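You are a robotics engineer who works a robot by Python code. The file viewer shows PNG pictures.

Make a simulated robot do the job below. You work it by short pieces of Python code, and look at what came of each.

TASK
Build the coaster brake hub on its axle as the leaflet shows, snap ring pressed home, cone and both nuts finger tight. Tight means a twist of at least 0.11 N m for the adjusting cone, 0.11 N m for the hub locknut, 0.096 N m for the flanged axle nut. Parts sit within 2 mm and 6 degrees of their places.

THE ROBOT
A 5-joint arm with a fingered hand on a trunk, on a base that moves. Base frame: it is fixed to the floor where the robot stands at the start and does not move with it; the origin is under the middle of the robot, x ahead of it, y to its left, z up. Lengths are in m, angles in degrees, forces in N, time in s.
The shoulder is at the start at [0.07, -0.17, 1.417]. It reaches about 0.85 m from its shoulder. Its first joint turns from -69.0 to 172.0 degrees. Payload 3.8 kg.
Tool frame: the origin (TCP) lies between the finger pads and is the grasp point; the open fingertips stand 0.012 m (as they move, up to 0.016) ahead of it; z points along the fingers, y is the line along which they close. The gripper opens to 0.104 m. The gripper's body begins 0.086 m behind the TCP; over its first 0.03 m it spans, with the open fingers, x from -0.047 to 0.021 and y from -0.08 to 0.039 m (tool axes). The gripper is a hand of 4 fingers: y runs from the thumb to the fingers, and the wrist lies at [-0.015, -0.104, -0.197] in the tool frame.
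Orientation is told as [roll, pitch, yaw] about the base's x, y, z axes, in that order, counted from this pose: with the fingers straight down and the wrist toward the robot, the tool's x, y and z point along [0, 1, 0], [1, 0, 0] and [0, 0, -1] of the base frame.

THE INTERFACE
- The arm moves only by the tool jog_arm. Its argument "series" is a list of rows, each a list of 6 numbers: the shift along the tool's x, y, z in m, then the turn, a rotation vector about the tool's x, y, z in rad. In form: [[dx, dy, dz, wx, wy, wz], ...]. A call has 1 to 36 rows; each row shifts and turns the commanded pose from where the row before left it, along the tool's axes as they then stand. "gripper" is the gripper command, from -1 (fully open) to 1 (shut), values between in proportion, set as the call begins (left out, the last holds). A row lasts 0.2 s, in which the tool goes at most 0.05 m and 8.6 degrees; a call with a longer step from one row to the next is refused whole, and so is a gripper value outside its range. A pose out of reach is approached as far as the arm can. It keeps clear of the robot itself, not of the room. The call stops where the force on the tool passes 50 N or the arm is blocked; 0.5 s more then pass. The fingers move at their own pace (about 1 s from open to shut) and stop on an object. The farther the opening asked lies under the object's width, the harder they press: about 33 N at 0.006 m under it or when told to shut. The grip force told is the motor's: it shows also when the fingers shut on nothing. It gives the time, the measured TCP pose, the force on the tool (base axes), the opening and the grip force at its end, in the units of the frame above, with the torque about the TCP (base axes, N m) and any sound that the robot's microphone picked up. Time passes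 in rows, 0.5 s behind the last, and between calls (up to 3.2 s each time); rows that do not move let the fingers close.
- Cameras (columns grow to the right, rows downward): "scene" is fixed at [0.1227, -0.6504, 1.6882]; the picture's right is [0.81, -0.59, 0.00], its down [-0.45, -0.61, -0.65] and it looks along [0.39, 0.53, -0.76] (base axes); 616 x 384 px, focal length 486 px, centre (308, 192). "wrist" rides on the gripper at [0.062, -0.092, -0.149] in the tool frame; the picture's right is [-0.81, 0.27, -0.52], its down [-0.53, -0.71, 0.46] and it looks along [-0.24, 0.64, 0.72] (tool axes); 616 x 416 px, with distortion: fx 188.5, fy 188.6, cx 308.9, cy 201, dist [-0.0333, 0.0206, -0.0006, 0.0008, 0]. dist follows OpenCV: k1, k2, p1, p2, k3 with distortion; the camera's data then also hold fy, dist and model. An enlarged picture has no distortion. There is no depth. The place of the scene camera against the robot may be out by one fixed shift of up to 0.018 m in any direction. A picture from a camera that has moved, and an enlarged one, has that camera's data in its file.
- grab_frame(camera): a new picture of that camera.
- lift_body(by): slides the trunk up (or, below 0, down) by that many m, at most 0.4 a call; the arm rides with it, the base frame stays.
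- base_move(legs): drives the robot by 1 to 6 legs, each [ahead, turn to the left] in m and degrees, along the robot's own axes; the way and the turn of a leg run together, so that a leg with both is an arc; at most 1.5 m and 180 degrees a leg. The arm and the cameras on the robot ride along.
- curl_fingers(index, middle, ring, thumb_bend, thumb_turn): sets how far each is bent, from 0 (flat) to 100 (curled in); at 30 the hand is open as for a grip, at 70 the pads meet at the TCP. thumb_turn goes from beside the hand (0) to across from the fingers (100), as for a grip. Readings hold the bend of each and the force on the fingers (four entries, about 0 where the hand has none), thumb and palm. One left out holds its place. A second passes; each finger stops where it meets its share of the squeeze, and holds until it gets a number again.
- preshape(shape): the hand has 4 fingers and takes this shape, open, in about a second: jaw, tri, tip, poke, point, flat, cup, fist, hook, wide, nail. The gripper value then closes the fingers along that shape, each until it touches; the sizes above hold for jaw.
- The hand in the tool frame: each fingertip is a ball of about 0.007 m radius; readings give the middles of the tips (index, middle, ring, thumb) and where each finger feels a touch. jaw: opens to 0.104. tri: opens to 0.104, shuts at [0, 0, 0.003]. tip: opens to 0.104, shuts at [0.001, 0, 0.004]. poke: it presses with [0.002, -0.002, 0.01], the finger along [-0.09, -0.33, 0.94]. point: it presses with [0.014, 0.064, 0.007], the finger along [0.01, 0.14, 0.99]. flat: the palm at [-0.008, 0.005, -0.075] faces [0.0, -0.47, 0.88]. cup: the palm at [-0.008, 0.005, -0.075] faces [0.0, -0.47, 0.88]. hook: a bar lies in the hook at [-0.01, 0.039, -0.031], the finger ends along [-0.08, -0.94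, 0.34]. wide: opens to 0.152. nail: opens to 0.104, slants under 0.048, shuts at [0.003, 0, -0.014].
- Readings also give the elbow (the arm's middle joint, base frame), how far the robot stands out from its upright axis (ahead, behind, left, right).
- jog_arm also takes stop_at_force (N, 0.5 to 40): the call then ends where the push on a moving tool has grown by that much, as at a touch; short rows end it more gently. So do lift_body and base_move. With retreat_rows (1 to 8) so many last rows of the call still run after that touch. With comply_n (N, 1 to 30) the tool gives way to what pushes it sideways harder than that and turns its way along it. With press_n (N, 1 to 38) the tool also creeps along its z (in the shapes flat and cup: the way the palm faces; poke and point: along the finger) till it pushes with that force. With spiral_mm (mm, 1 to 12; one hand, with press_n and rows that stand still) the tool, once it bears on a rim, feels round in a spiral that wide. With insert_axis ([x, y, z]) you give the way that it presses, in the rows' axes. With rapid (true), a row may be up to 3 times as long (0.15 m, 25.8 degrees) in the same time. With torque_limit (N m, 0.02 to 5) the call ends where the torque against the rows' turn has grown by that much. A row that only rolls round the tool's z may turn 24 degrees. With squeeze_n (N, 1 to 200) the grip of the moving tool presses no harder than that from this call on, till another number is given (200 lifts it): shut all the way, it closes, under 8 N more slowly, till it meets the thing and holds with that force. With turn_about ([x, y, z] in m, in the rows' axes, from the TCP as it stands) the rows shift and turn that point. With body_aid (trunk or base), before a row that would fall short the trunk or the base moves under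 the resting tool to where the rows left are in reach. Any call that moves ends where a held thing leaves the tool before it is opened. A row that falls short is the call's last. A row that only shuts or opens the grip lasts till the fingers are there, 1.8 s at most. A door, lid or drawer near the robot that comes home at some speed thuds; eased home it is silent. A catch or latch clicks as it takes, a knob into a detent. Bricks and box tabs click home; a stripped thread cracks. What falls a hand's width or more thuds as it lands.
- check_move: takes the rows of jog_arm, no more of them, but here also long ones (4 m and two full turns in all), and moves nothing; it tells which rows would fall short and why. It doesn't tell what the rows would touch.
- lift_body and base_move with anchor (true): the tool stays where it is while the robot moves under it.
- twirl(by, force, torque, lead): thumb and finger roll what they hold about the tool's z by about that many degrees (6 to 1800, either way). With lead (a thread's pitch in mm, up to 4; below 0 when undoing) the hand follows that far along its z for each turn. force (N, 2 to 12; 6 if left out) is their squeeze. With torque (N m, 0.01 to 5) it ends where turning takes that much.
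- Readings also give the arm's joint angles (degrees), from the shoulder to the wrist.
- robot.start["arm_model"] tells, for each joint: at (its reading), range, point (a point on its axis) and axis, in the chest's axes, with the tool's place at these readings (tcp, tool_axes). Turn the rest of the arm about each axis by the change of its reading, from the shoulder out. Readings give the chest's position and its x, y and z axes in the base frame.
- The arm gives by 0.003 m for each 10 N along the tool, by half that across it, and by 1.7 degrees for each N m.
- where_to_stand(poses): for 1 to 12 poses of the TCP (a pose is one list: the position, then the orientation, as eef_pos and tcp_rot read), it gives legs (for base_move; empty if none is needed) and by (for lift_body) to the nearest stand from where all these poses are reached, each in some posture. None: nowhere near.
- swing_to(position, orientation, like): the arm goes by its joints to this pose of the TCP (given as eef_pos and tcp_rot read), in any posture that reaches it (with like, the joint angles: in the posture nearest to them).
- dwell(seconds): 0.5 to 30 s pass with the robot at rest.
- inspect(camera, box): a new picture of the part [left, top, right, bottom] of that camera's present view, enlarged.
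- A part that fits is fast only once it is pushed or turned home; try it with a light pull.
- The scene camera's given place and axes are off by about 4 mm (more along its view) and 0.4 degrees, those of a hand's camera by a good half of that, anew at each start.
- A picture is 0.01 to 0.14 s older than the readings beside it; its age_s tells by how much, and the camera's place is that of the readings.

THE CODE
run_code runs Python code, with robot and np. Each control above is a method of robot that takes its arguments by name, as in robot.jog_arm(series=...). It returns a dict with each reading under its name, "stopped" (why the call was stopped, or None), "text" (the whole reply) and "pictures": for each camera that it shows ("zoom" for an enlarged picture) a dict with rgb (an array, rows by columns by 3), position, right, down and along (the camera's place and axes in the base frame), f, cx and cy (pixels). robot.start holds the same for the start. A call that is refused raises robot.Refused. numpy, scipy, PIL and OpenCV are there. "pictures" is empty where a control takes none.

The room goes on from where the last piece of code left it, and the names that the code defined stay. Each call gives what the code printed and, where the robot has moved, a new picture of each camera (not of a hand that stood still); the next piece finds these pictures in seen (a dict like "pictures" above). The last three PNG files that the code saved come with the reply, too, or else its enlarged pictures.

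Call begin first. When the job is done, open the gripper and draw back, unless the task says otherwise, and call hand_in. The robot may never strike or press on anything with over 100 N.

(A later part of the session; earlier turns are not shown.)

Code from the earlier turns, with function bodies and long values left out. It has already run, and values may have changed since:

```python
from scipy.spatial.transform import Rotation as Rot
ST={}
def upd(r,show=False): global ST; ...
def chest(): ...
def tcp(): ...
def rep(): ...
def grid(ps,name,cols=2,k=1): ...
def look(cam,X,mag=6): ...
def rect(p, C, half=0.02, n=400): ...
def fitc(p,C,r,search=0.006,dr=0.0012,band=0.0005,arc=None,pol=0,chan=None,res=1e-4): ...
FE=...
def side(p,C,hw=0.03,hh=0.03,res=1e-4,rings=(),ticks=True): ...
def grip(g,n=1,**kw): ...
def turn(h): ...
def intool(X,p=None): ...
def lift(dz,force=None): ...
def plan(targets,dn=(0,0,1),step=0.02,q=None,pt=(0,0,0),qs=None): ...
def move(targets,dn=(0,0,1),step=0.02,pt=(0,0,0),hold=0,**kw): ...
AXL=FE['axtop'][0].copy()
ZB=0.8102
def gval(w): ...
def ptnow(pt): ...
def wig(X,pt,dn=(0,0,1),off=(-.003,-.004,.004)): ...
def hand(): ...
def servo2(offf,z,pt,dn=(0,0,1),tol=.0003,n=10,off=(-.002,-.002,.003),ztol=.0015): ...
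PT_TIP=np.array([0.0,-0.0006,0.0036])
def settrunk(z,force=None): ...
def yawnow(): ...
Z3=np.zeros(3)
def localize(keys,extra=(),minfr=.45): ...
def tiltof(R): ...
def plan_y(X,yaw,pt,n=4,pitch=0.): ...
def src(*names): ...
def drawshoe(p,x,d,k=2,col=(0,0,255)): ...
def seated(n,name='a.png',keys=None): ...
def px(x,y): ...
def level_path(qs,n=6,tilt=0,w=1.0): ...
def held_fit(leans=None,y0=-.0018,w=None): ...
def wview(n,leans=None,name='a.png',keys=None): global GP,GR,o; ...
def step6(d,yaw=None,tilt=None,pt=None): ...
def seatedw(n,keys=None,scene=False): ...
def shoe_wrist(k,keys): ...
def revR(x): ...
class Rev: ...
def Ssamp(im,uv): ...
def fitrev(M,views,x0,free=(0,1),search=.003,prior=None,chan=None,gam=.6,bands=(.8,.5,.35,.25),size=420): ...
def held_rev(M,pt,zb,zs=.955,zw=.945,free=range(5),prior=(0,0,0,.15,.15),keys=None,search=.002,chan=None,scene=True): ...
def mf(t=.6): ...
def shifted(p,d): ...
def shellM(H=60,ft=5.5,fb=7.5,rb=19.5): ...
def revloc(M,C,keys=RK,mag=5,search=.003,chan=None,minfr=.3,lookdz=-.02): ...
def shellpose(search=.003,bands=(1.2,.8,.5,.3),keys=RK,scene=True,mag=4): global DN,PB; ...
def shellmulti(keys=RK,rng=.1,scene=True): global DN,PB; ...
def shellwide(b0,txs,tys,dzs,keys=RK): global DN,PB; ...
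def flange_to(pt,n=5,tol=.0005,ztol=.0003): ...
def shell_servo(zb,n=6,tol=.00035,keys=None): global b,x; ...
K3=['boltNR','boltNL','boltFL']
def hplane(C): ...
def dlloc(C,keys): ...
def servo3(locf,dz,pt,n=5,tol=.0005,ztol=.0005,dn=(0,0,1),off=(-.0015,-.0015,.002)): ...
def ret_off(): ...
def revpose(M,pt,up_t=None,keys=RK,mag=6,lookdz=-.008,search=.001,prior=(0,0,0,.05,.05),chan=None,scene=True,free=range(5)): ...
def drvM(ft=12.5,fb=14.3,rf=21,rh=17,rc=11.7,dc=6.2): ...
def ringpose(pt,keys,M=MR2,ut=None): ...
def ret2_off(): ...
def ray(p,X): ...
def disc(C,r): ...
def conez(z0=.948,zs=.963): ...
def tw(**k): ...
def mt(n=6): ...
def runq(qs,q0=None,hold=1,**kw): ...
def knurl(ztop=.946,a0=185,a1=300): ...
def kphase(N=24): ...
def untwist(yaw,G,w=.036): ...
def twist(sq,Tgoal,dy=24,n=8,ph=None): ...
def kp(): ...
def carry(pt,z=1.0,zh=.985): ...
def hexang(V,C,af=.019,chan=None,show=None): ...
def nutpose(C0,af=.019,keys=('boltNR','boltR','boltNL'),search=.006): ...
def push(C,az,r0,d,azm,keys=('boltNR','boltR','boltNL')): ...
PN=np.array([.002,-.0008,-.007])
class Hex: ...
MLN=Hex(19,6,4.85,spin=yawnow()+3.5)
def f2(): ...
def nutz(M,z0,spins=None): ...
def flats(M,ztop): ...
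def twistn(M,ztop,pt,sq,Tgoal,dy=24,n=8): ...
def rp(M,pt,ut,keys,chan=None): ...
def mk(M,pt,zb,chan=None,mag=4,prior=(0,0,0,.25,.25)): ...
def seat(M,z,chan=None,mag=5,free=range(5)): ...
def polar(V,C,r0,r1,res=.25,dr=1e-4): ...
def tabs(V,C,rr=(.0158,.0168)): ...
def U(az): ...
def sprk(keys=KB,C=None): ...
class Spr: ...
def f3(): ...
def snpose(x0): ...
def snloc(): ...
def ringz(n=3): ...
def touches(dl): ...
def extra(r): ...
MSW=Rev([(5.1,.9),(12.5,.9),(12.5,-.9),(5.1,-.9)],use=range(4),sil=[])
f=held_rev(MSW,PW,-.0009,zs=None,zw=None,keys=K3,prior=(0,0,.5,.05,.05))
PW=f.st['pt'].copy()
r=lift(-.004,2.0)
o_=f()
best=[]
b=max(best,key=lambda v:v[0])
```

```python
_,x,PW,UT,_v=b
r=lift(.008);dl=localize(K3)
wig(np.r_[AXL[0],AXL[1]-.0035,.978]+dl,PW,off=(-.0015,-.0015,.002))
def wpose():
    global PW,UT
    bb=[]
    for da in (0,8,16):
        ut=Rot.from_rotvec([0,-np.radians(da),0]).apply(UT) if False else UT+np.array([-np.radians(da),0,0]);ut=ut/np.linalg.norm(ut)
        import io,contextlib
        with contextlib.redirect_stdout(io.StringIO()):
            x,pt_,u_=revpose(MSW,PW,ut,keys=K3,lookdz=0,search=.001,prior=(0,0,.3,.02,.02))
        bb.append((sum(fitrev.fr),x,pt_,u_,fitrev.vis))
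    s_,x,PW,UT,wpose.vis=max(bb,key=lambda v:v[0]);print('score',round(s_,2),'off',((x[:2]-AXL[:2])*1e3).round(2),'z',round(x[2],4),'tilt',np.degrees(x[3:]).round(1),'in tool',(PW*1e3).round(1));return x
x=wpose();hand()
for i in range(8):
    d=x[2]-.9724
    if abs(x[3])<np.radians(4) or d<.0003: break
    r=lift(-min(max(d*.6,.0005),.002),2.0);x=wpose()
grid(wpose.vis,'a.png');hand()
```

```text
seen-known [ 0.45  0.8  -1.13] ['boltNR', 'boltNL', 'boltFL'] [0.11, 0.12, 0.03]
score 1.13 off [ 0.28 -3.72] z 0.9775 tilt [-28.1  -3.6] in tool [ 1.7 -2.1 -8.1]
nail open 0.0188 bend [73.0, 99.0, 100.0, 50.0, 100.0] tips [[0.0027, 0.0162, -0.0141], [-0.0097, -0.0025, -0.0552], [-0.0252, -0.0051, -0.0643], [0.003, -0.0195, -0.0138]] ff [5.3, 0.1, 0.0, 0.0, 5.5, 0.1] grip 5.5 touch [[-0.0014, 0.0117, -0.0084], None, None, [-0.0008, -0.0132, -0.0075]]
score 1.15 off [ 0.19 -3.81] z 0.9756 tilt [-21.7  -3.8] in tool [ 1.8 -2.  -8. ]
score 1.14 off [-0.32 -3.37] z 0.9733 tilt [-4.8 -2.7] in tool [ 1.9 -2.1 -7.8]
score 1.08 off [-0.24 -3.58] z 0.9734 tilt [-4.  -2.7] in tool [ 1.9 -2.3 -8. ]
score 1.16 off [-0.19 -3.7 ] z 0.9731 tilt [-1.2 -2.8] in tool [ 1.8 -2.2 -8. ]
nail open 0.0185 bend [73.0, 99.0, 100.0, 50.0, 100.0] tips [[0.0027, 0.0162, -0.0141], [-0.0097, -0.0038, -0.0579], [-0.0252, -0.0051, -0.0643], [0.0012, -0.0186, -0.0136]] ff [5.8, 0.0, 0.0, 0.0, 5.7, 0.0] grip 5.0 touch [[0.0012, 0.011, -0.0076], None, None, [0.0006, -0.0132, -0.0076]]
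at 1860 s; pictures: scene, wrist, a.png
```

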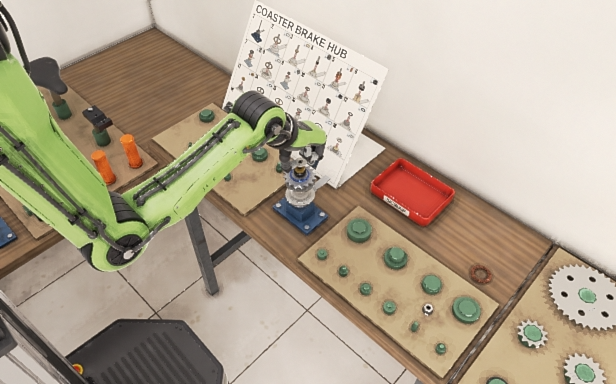

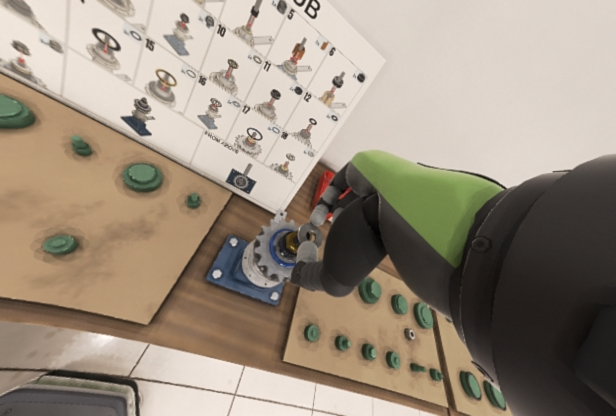

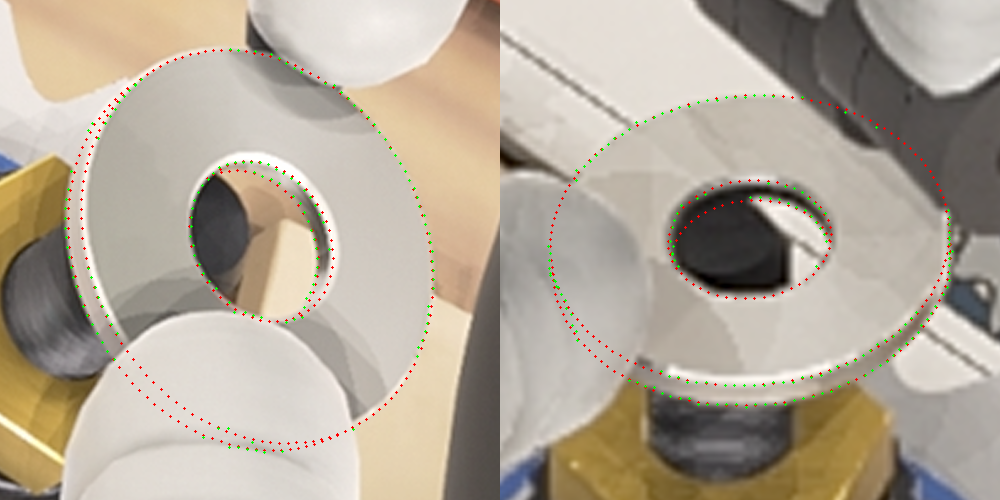

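```python
r=lift(.003)
f=held_rev(MSW,PW,-.0009,zs=None,zw=None,keys=K3,prior=(0,0,.5,.05,.05))
import io,contextlib
def quiet(fn,*a,**k):
    with contextlib.redirect_stdout(io.StringIO()): return fn(*a,**k)
def centre(f,z,pt,dn=(0,0,1),tol=.0003,n=25):
    for i in range(n):
        o=quiet(f);print('(%.2f %.2f)'%tuple(o[:2]*1e3),end=' ')
        if np.hypot(*o[:2])<tol: print();return True
        Xn=ptnow(pt);X=Xn-(1 if np.linalg.norm(o)>.0012 else .6)*o;X[2]=z+f.dl[2];wig(X,pt,dn,(-.0015,-.0015,.002))
    print();return False
ok=centre(f,.9755,PW)
if ok:
    r=lift(-.008,2.0);print(r['stopped'],mf());o_=f();print(o_*1e3);hand()
grid([f.V[0][0],f.V[1][0]]+f.vis,'a.png')
```

```text
(-0.32 -3.74) (0.32 -0.01) (0.66 0.11) (0.40 -0.45) (-0.06 0.63) (-1.25 0.10) (0.56 -0.29) (0.35 0.49) (0.49 0.13) (0.77 -0.41) (-0.06 -0.69) (0.52 -0.23) (-0.10 0.03) 
None [ 0.12 -0.31 -0.3 ]
seen-known [-0.37 -1.07 -0.94] ['boltNR', 'boltNL', 'boltFL'] [0.19, 0.17, 0.11]
    [] fit [0.48, 0.48] in tool [ 1.5 -1.6 -8. ] tilt [-2.  -1.1] top z 0.9676 bottom z 0.9667 [ 0.1613  0.2314 -0.    ]
nail open 0.0187 bend [72.0, 99.0, 100.0, 50.0, 100.0] tips [[0.0024, 0.016, -0.0133], [-0.0097, -0.0038, -0.0579], [-0.0252, -0.0051, -0.0643], [0.002, -0.0178, -0.015]] ff [6.0, 0.0, 0.0, 0.0, 5.9, 0.0] grip 5.4 touch [[0.0002, 0.0118, -0.0076], None, None, [-0.0003, -0.0134, -0.0064]]
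at 1872 s; pictures: scene, wrist, a.png
```

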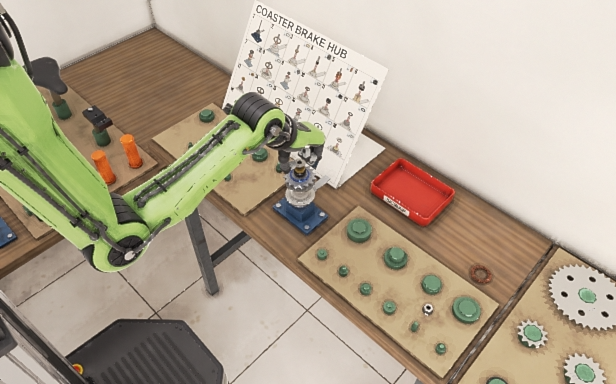

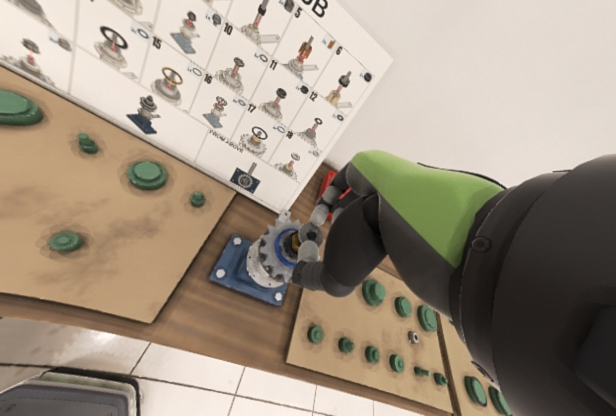

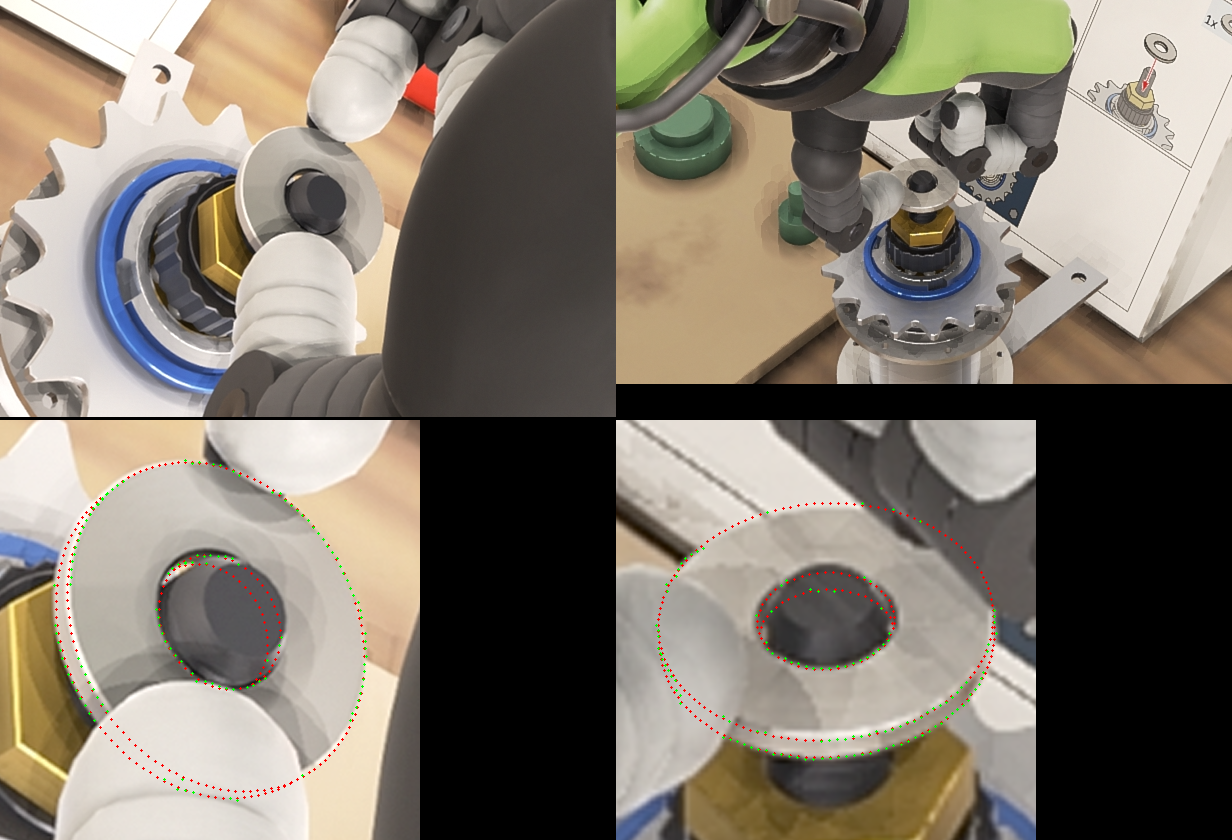

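```python
r=lift(-.0122,2.0);print(r['stopped'],mf());o_=f();print(o_*1e3);hand()
if f.x[2]<.9575:
    r=grip(gval(.034),4);hand();r=lift(.045,3);print(r['stopped'])
    x=seat(MSW,.955)
else: grid([f.V[0][0],f.V[1][0]]+f.vis,'a.png')
```

```text
the force on the tool changed by as much as was asked; the commanded pose is now the measured one [ 0.18  0.15 -0.01]
seen-known [-0.27 -0.05 -1.64] ['boltNR', 'boltNL', 'boltFL'] [0.13, 0.13, 0.07]
    [] fit [0.53, 0.42] in tool [ 1.7 -1.6 -8. ] tilt [-0.5  0.2] top z 0.9552 bottom z 0.9543 [ 0.33   -0.0202 -0.    ]
nail open 0.0187 bend [72.0, 99.0, 100.0, 50.0, 100.0] tips [[0.003, 0.0164, -0.014], [-0.0097, -0.0038, -0.0579], [-0.0252, -0.0051, -0.0643], [0.002, -0.0178, -0.015]] ff [6.6, 0.0, 0.1, 0.0, 6.2, 0.0] grip 4.9 touch [[0.0003, 0.0119, -0.0084], None, None, [0.0004, -0.0132, -0.0079]]
nail open 0.0338 bend [68.0, 93.0, 95.0, 48.0, 100.0] tips [[0.0016, 0.0241, -0.0144], [-0.0097, -0.0044, -0.0465], [-0.0255, -0.0067, -0.0552], [0.0014, -0.0249, -0.0144]] ff [0.0, 0.0, 0.0, 0.1, 0.0, 0.0] grip 0.0 touch None
None
seen-known [-0.78 -0.9  -0.88] ['boltNR', 'boltNL', 'boltFL'] [0.19, 0.12, 0.07]
[0.62, 0.59] [0.19 0.3 ] 0.9548 [1.3 0.1]
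at 1879 s; pictures: scene, wrist, a.png
```

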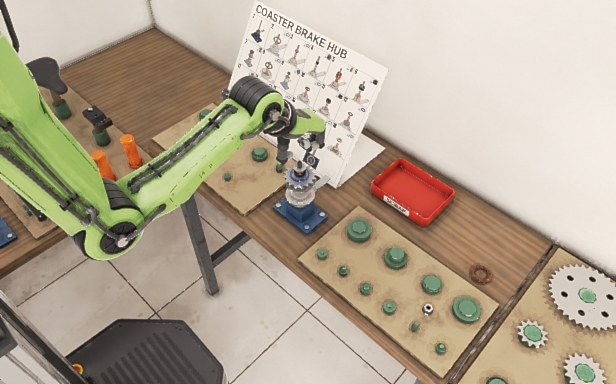

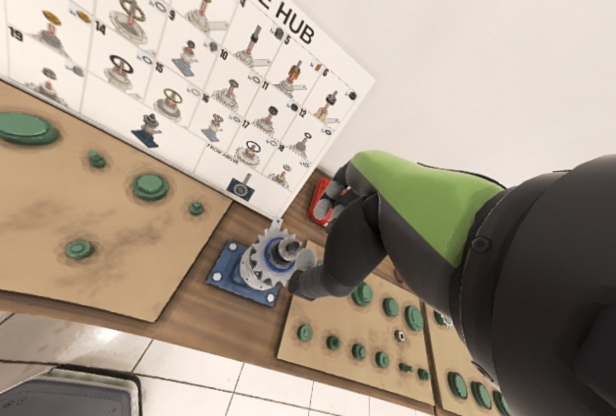

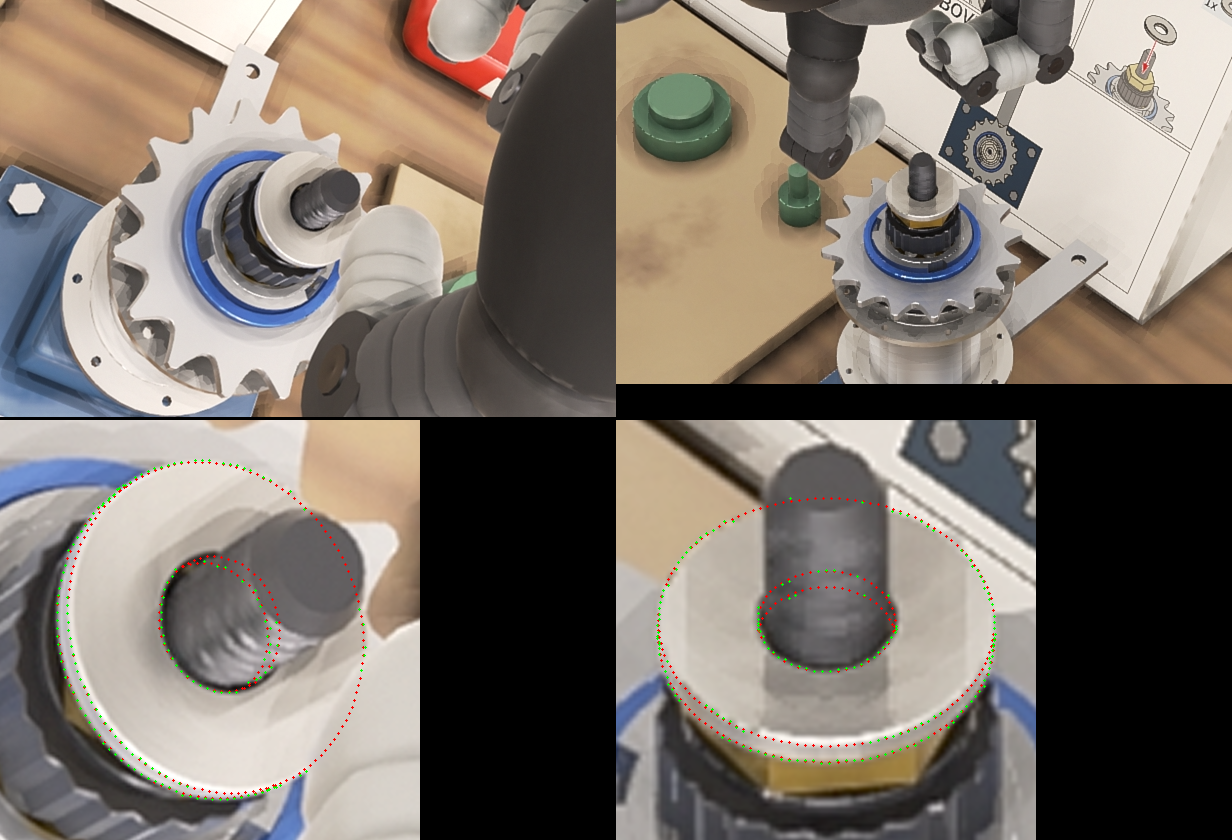

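```python
CN=np.array([.5771,-.437,.8213])
X=ptnow(PN);r=move([[X[0],X[1],1.01]],pt=PN)
r=upd(robot.preshape(shape='tip'));r=grip(gval(.030),3);hand();print(PT_TIP)
turn(hplane(CN));r=upd(robot.base_move(legs=[[.08,0]]));print(r['stopped'],ST['robot x, y, heading']);rep()
rows,q=plan([np.r_[CN[:2],.985]],pt=PT_TIP);print(q,chest()[0])
```

```text
tip open 0.0318 bend [59.0, 93.0, 95.0, 58.0, 100.0] tips [[0.0007, 0.022, 0.0037], [-0.0097, -0.0044, -0.0465], [-0.0248, -0.0078, -0.0565], [-0.0001, -0.0225, 0.0037]] ff [0.1, 0.1, 0.0, 0.0, 0.0, 0.1] grip 0.1 touch None
[ 0.     -0.0006  0.0036]
chest [-0.0077 -0.0001  1.4778] heading -24.58 [-0.0098, 0.0011, -24.7]
None [0.0648, -0.0299, -24.3]
t 1886.5 tcp [ 0.4657 -0.3927  1.0026] [  0.2  -0.1 -26.1] eef [ 0.4668 -0.3937  1.0019] q [  5.2   0.9 102.4 -70.6   1.8] F [0.1, 0.0, -0.8] open 0.0318 grip 0.0 
[ 25.9804   0.0885  70.0559 -59.1157   0.1594] [ 0.0641 -0.0322  1.4769]
at 1886 s; pictures: scene, wrist
```

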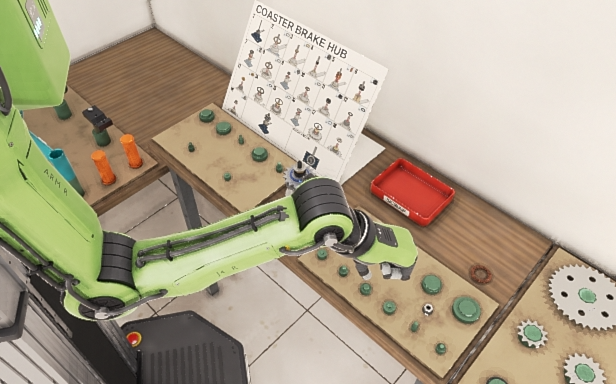

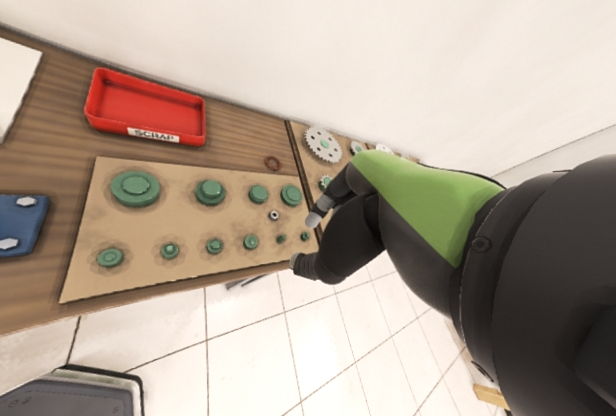

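```python
r=move([np.r_[CN[:2],.965]],pt=PT_TIP,hold=1);rep()
r=settrunk(1.375,5);print(r['stopped']);rep()
localize.last=np.zeros(3);KN=['fnut','pegC','srboss','snboss']
dl=localize(KN)
w=look('wrist',CN,6);s=look('scene',CN,6)
print(hexang([(w,dl),(s,Z3)],CN,.015),hexang([(w,dl)],CN,.015),hexang([(s,Z3)],CN,.015))
grid([w,s,side(shifted(w,dl),CN-[0,0,.005],.02,.02),side(s,CN-[0,0,.005],.02,.02),rect(shifted(w,dl),CN,.02),rect(s,CN,.02)],'a.png')
```

```text
t 1888.6 tcp [ 0.5805 -0.4392  0.9695] [  0.2   0.1 -25. ] eef [ 0.5803 -0.439   0.969 ] q [ 26.4   0.1  65.6 -55.1   0.5] F [0.4, -0.9, 0.5] open 0.0318 grip 0.1 
None
t 1895.4 tcp [ 0.5803 -0.4383  0.8668] [  0.2   0.1 -25. ] eef [ 0.5803 -0.4392  0.8668] q [ 26.3   0.1  65.9 -55.3   0.5] F [0.4, -0.1, -0.8] open 0.0318 grip 0.0 
seen-known [1.36 1.52 0.13] ['fnut', 'pegC', 'srboss', 'snboss'] [0.05, 0.18, 0.12, 0.05]
(35.0, np.float64(15.0), 1.38) (35.5, np.float64(15.0), 1.48) (34.0, np.float64(15.0), 1.3)
at 1895 s; pictures: scene, wrist, a.png
```

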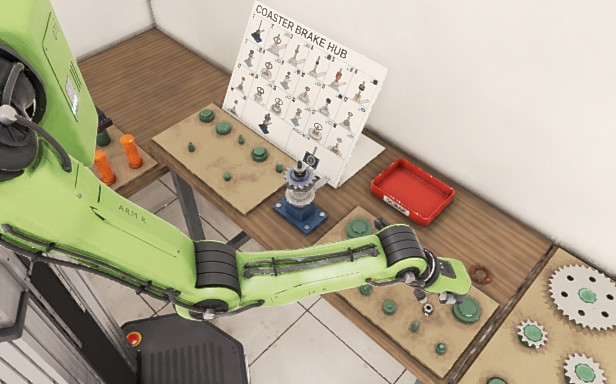

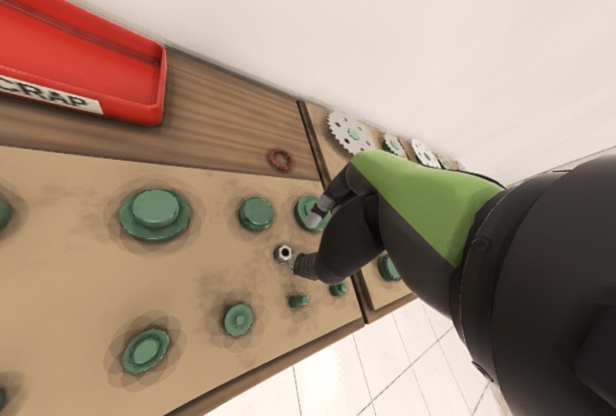

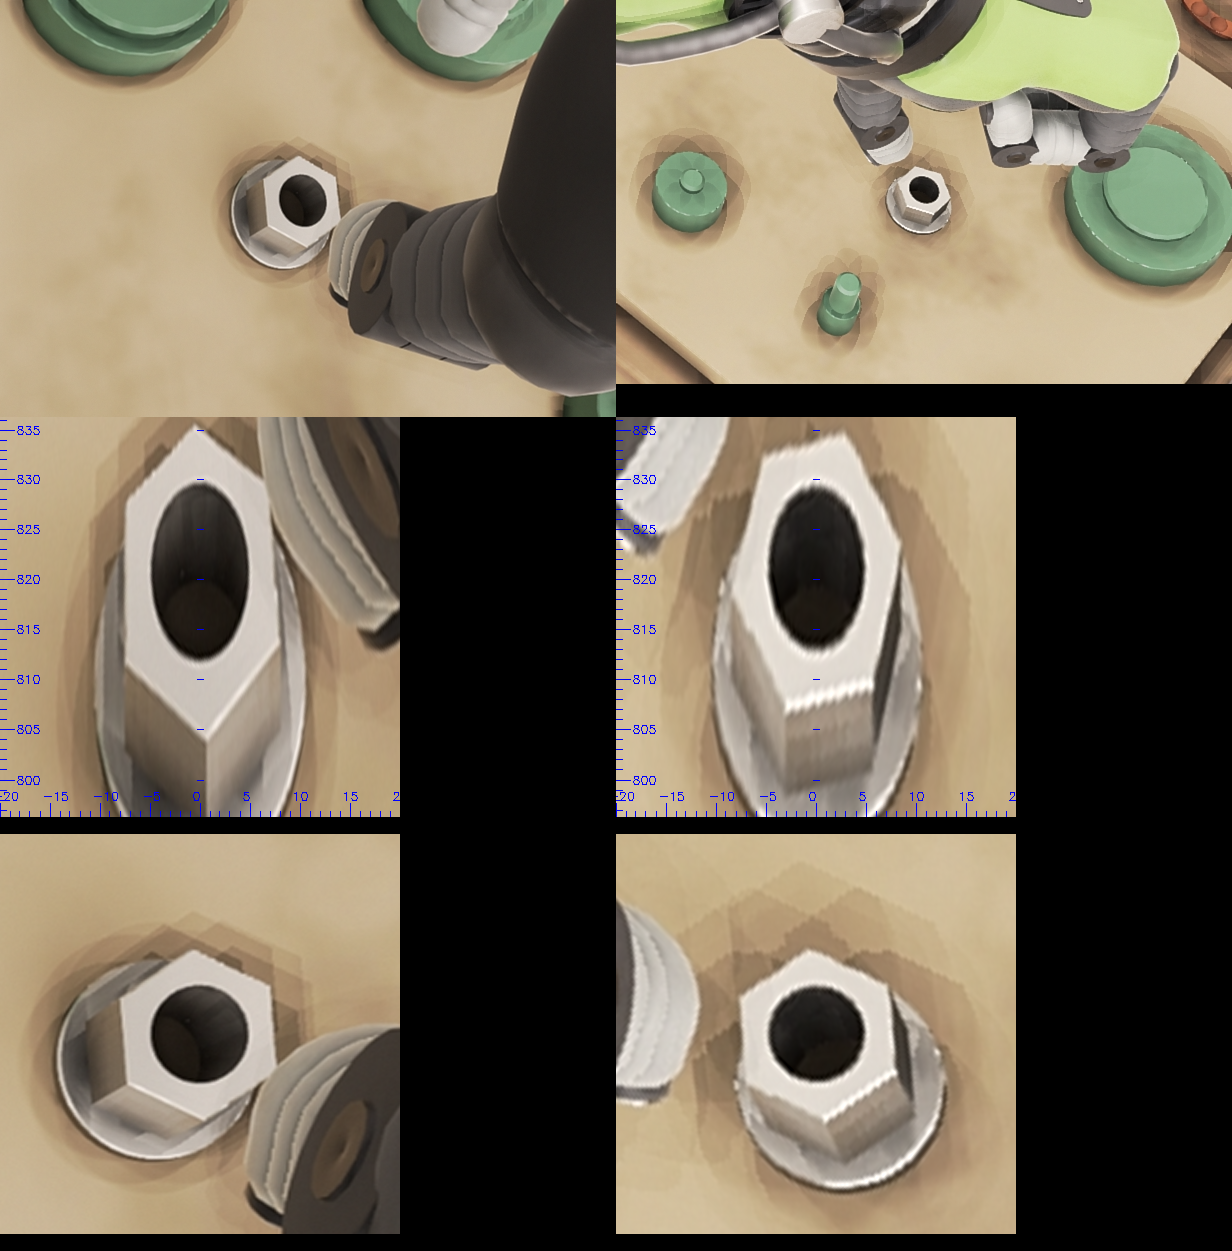

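```python
print({k:v for k,v in MLN.__dict__.items() if k!='m'})
import inspect as _i
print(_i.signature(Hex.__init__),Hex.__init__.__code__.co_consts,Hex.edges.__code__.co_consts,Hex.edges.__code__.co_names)
for zf in (.8112,.8117,.8122):
    print(zf,fitc(shifted(w,dl),np.r_[CN[:2],zf],.0105,search=.001,dr=.0006,arc=(80,220)),fitc(s,np.r_[CN[:2],zf],.0105,search=.001,dr=.0006,arc=(130,290)))
```

```text
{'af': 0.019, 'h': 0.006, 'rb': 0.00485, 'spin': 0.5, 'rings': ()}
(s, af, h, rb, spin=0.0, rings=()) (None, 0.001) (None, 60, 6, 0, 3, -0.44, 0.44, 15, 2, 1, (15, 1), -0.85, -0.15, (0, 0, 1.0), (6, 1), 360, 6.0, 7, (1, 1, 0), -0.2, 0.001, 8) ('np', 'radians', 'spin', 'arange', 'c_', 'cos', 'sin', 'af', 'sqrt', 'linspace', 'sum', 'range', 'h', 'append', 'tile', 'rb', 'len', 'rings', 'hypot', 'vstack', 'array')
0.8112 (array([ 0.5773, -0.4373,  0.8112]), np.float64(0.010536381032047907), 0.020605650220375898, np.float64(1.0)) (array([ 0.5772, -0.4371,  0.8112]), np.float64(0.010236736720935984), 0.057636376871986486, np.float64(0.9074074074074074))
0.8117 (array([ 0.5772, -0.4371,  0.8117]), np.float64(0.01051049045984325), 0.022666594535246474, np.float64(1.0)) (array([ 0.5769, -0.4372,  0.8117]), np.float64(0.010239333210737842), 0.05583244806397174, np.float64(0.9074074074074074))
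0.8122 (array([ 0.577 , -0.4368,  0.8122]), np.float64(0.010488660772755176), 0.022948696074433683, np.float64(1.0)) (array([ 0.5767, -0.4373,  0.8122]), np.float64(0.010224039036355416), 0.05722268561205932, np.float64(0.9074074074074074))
at 1895 s; pictures: none, as the robot has not moved
```

```python
MFN=Hex(.015,.0095,.00485,35.,rings=[(.0105,-.0096)])
x=fitrev(MFN,[(w,dl),(s,Z3)],np.r_[CN,0,0],free=range(5),search=.0003,prior=(0,0,0,.1,.1));print(fitrev.fr,x[:3],np.degrees(x[3:]));v0=fitrev.vis
PTN=np.array([.0005,-.0005,.0036])
T_=np.r_[CN[:2],ZB+.0090];KN=['fnut','srboss','snboss','pegC']
r=lift(-.02,3)
e=servo3(dlloc(T_,KN),.022,PTN,n=8,tol=.0004,ztol=.001);hand()
r=lift(-.022+e[2],2.0);print(r['stopped'],mf());dl=localize(['fnut','srboss']);print(intool(CN+dl));hand()
w=look('wrist',CN,5);s=look('scene',CN,6);grid([w,s]+v0,'a.png')
```

```text
[0.75, 0.31] [ 0.5772 -0.436   0.8212] [ 0.0044 -0.0077]
seen-known [1.17 0.63 1.05] ['fnut', 'srboss', 'snboss', 'pegC'] [0.06, 0.13, 0.03, 0.21]
   err [-1.4   2.35 -1.44]
seen-known [0.59 0.32 0.84] ['fnut', 'srboss', 'snboss', 'pegC'] [0.07, 0.18, 0.06, 0.17]
   err [-0.39 -0.98 -0.04]
seen-known [ 0.77 -0.02  1.35] ['fnut', 'srboss', 'snboss', 'pegC'] [0.03, 0.16, 0.03, 0.18]
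   err [ 0.15 -0.17  0.08]
tip open 0.0318 bend [58.0, 93.0, 95.0, 58.0, 100.0] tips [[0.0007, 0.022, 0.0037], [-0.0097, -0.0044, -0.0465], [-0.0248, -0.0078, -0.0565], [-0.0002, -0.0226, 0.0024]] ff [0.1, 0.0, 0.1, 0.1, 0.0, 0.1] grip 0.0 touch None
None [ 0.09  0.24 -0.02]
seen-known [1.52 0.29 0.18] ['fnut', 'srboss'] [0.05, 0.06]
[ 0.0005 -0.0007  0.0016]
tip open 0.0318 bend [58.0, 93.0, 95.0, 58.0, 100.0] tips [[0.0007, 0.022, 0.0037], [-0.0097, -0.0044, -0.0465], [-0.0248, -0.0078, -0.0565], [-0.0002, -0.0226, 0.0024]] ff [0.1, 0.1, 0.0, 0.0, 0.2, 0.1] grip 0.0 touch None
at 1902 s; pictures: scene, wrist, a.png
```

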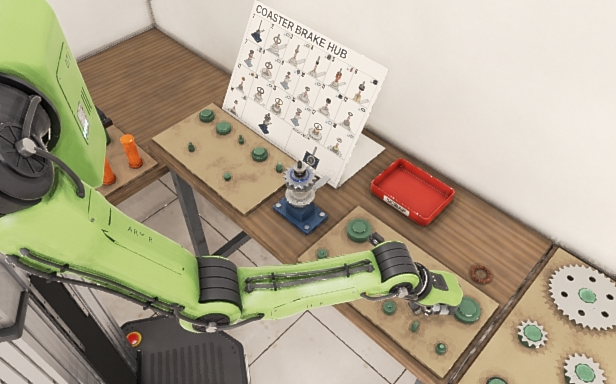

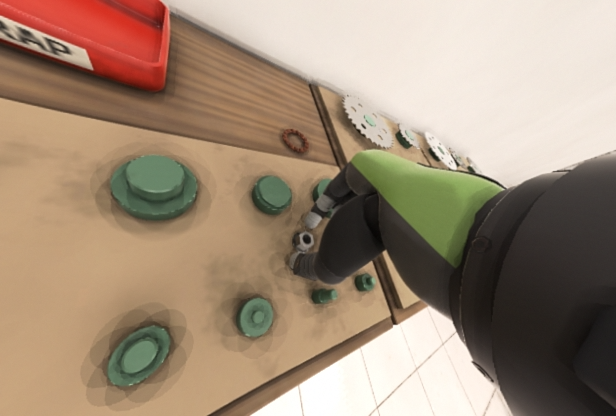

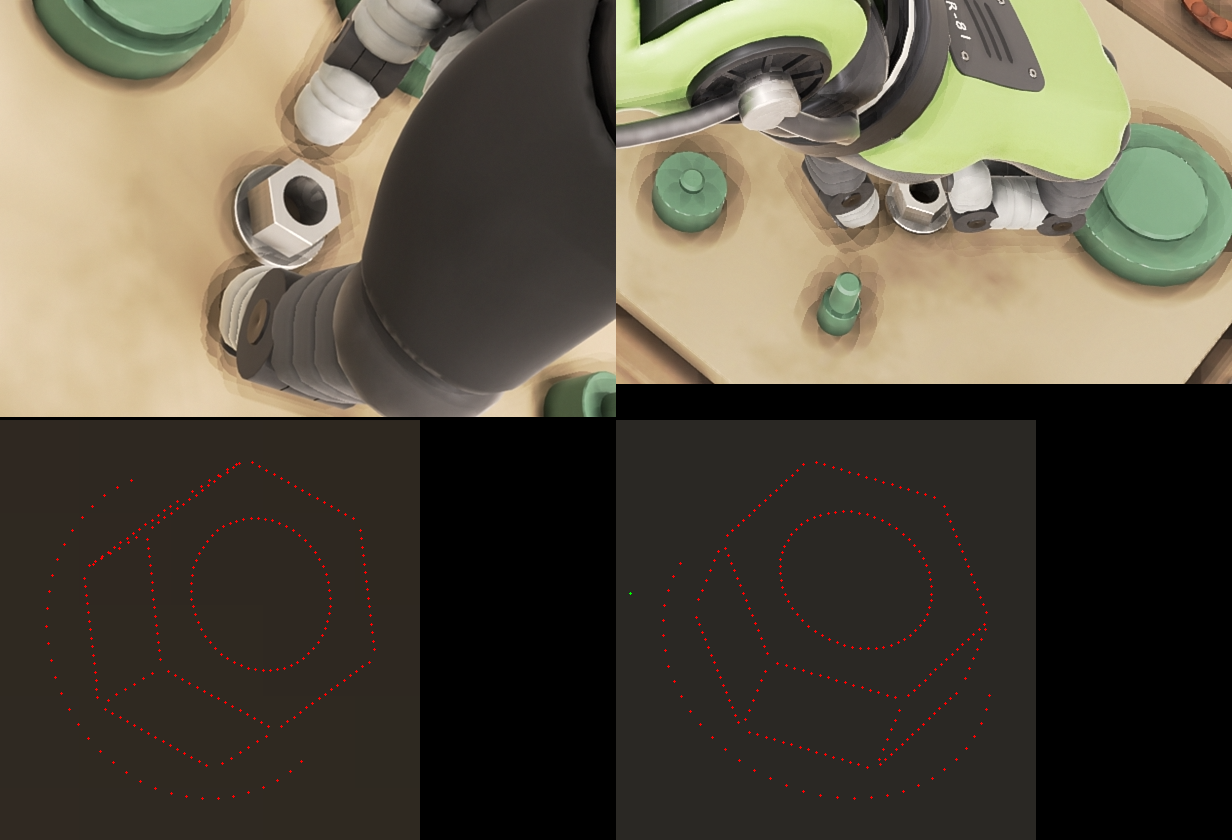

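```python
MFN=Hex(15,9.5,4.85,35.,rings=[(10.5,-9.6)])
x=fitrev(MFN,[(w,dl),(s,Z3)],np.r_[CN,0,0],free=range(5),search=.0003,prior=(0,0,0,.1,.1));print(fitrev.fr,x[:3],np.degrees(x[3:]));v0=fitrev.vis
r=grip(1,6,squeeze_n=6);hand();print(mf())
r=lift(.004);r=lift(.016);print(r['stopped']);hand()
x,PF,UF=revpose(MFN,np.array([.0005,-.0007,.0016]),keys=['srboss','snboss','pegC'],lookdz=-.004,search=.001)
grid([revpose.V[0][0],revpose.V[1][0]]+fitrev.vis,'a.png')
```

```text
[0.79, 0.46] [ 0.5771 -0.4371  0.8212] [0.6974 0.357 ]
tip open 0.0105 bend [66.0, 100.0, 100.0, 64.0, 100.0] tips [[0.0013, 0.0102, 0.0033], [-0.0082, -0.0019, -0.0572], [-0.0244, -0.0052, -0.0648], [0.0002, -0.0149, 0.0027]] ff [5.3, 0.1, 0.0, 0.0, 5.2, 0.1] grip 6.1 touch [[0.0015, 0.0057, 0.0035], None, None, [-0.0002, -0.0092, 0.0031]]
[0.23 0.39 0.32]
None
tip open 0.0105 bend [66.0, 100.0, 100.0, 64.0, 100.0] tips [[0.0013, 0.0102, 0.0033], [-0.0082, -0.0025, -0.0585], [-0.0244, -0.0052, -0.0648], [0.0002, -0.0149, 0.0027]] ff [5.3, 0.0, 0.1, 0.0, 5.4, 0.1] grip 5.9 touch [[0.0006, 0.0061, 0.0042], None, None, [-0.0002, -0.0087, 0.0032]]
seen-known [0.93 0.57 0.09] ['srboss', 'snboss', 'pegC'] [0.15, 0.04, 0.15]
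   fit [0.51, 0.44] at [ 0.5756 -0.4365  0.8406] tilt [1.6 2.7] in tool [ 0.4 -2.6  1.7] up [-0.5  3.2]
at 1906 s; pictures: scene, wrist, a.png
```

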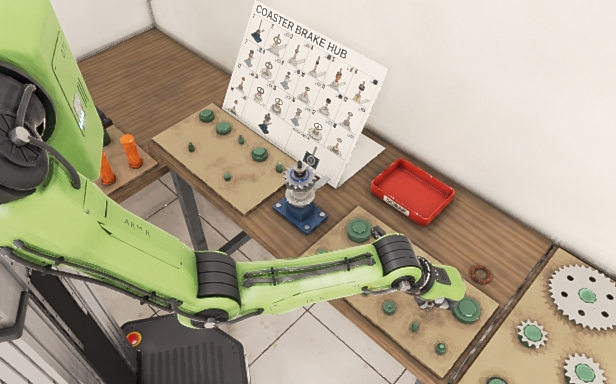

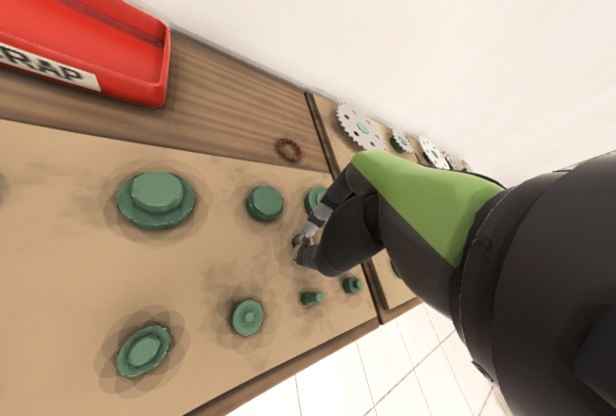

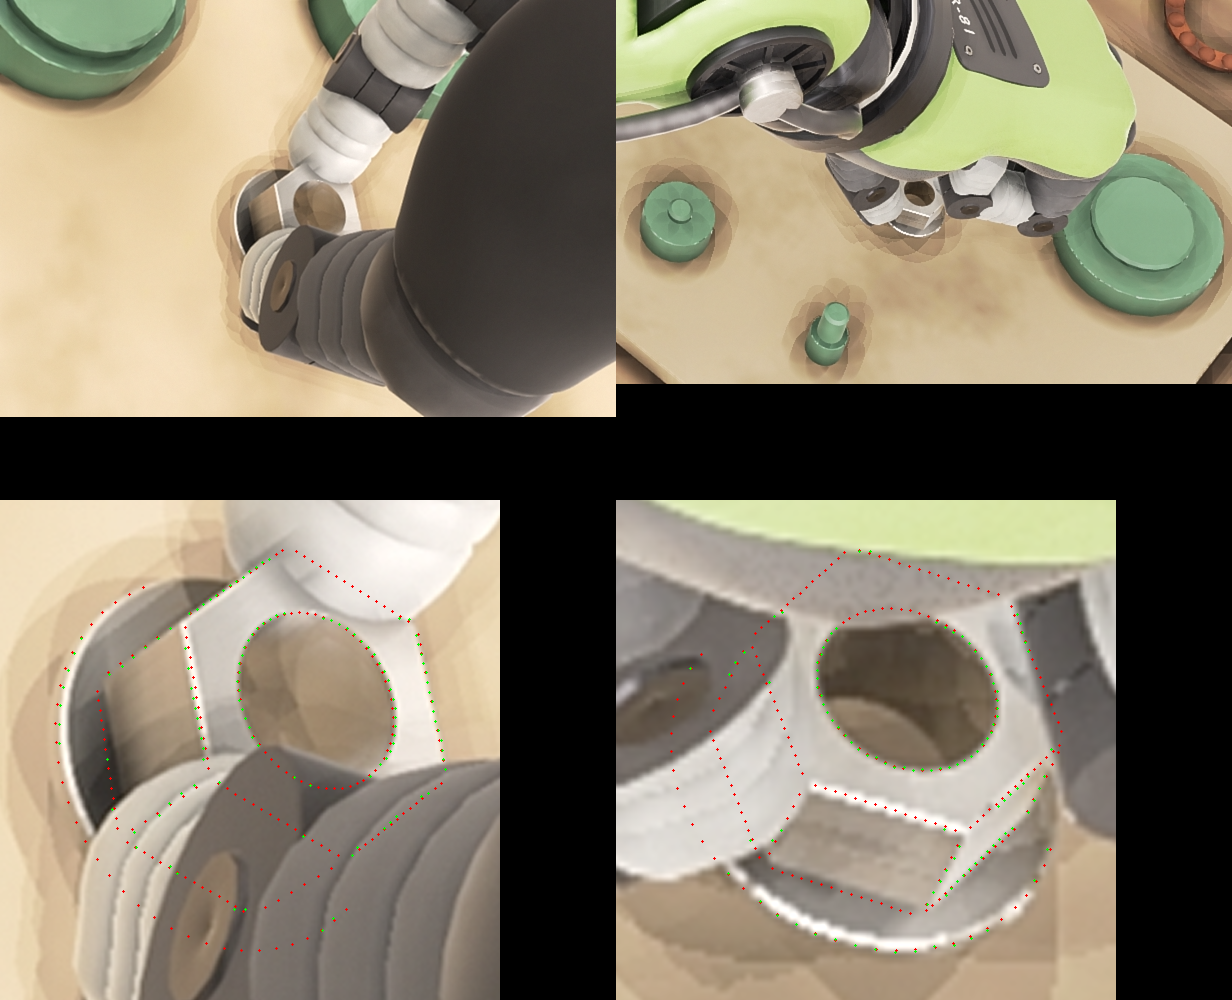

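```python
del FE['fnut']
r=settrunk(1.46);print(r['stopped'])
r=upd(robot.base_move(legs=[[-.08,0]]));print(r['stopped'],ST['robot x, y, heading'])
ok=carry(PF,1.015,.995);print(ok)
localize.last=np.zeros(3)
MFN.spin=(35+yawnow()+25)%60
f=held_rev(MFN,PF,-.011,zs=None,zw=None,keys=K3,prior=(0,0,.3,.05,.05));o_=f();print(o_*1e3)
grid([f.V[0][0],f.V[1][0]]+f.vis,'a.png')
```

```text
None
None [-0.0078, -0.0021, -24.3]
chest [-0.0064 -0.0001  1.4526] heading 7.5 [-0.01, -0.0018, 7.7]
t 1916.9 tcp [ 0.5238 -0.0907  0.9973] [-0.1  0.1  6.7] eef [ 0.5245 -0.0915  0.9973] q [  6.    0.6 105.6 -74.7   0.9] F [0.2, -0.5, 0.1] open 0.0114 grip 5.7 
tip open 0.0114 bend [67.0, 100.0, 100.0, 64.0, 100.0] tips [[0.0012, 0.0113, 0.0037], [-0.0079, -0.002, -0.0588], [-0.0244, -0.0052, -0.0648], [0.0, -0.0149, 0.0023]] ff [5.7, 0.1, 0.0, 0.1, 5.7, 0.0] grip 5.7 touch [[0.0008, 0.0061, 0.0034], None, None, [0.0001, -0.0088, 0.003]]
True
seen-known [ 0.88  0.82 -0.91] ['boltNR', 'boltNL', 'boltFL'] [0.07, 0.09, 0.04]
    [] fit [0.53, 0.44] in tool [ 0.2 -2.2  2. ] tilt [0.3 3.8] top z 0.9963 bottom z 0.9853 [-1.4128 -0.7474  0.    ]
at 1917 s; pictures: scene, wrist, a.png
```

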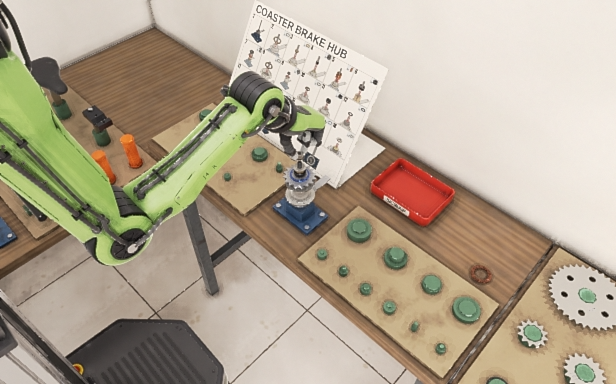

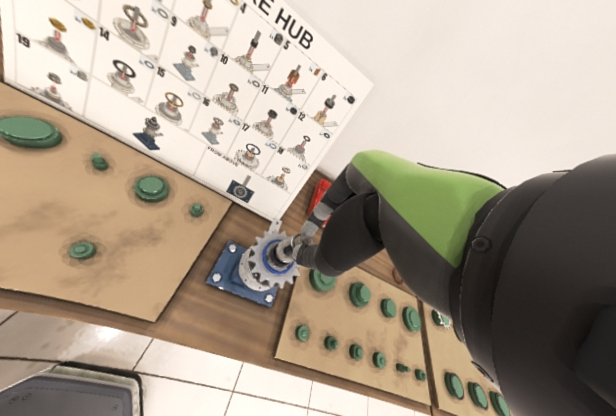

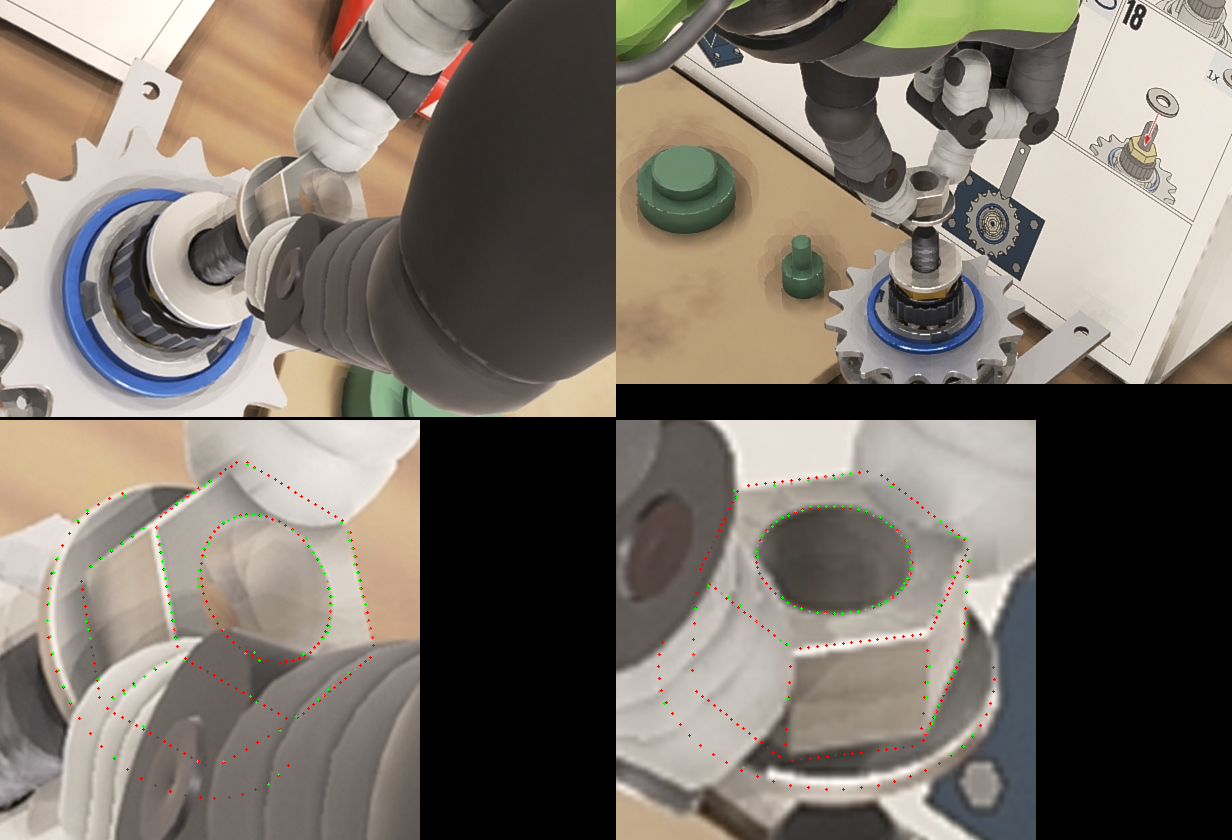

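```python
PF=f.st['pt'].copy();dnF=-f.st['tl'];dnF[0]=0;dnF/=np.linalg.norm(dnF);print(dnF)
r=move([np.r_[AXL[:2],.989]+f.dl],dnF,pt=PF,hold=1);o_=f();print(o_*1e3)
ok=centre(f,.9865,PF,dnF,tol=.0003);o_=f();print(o_*1e3)
if ok:
    r=lift(-.009,2.0);print(r['stopped'],mf());o_=f();print(o_*1e3);hand()
grid([f.V[0][0],f.V[1][0]]+f.vis,'a.png')
```

```text
[ 0.     -0.0633  0.998 ]
seen-known [ 0.36 -1.02 -1.64] ['boltNR', 'boltNL', 'boltFL'] [0.22, 0.1, 0.13]
    [] fit [0.53, 0.39] in tool [ 0.  -2.6  2. ] tilt [ 3.  -3.1] top z 0.9888 bottom z 0.9778 [1.0853 0.2532 0.    ]
(1.20 0.26) (0.16 0.11) 
seen-known [ 0.44 -0.9  -1.56] ['boltNR', 'boltNL', 'boltFL'] [0.22, 0.16, 0.16]
    [] fit [0.47, 0.4] in tool [ 0.  -2.6  1.9] tilt [ 2.8 -3.4] top z 0.9859 bottom z 0.9749 [0.1313 0.1101 0.    ]
None [-0.03 -0.03 -0.16]
seen-known [ 0.11  0.61 -0.35] ['boltNR', 'boltNL', 'boltFL'] [0.17, 0.14, 0.09]
    [] fit [0.51, 0.38] in tool [ 0.6 -2.2  2.5] tilt [ 1.5 -2.4] top z 0.9774 bottom z 0.9664 [ 0.0237  0.338  -0.    ]
tip open 0.0104 bend [67.0, 100.0, 100.0, 65.0, 100.0] tips [[0.0012, 0.0113, 0.0037], [-0.0079, -0.002, -0.0588], [-0.0244, -0.0052, -0.0648], [0.0009, -0.0143, 0.0036]] ff [5.8, 0.0, 0.0, 0.0, 5.8, 0.1] grip 6.3 touch [[0.0009, 0.0056, 0.0039], None, None, [0.0012, -0.0095, 0.0033]]
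at 1920 s; pictures: scene, wrist, a.png
```

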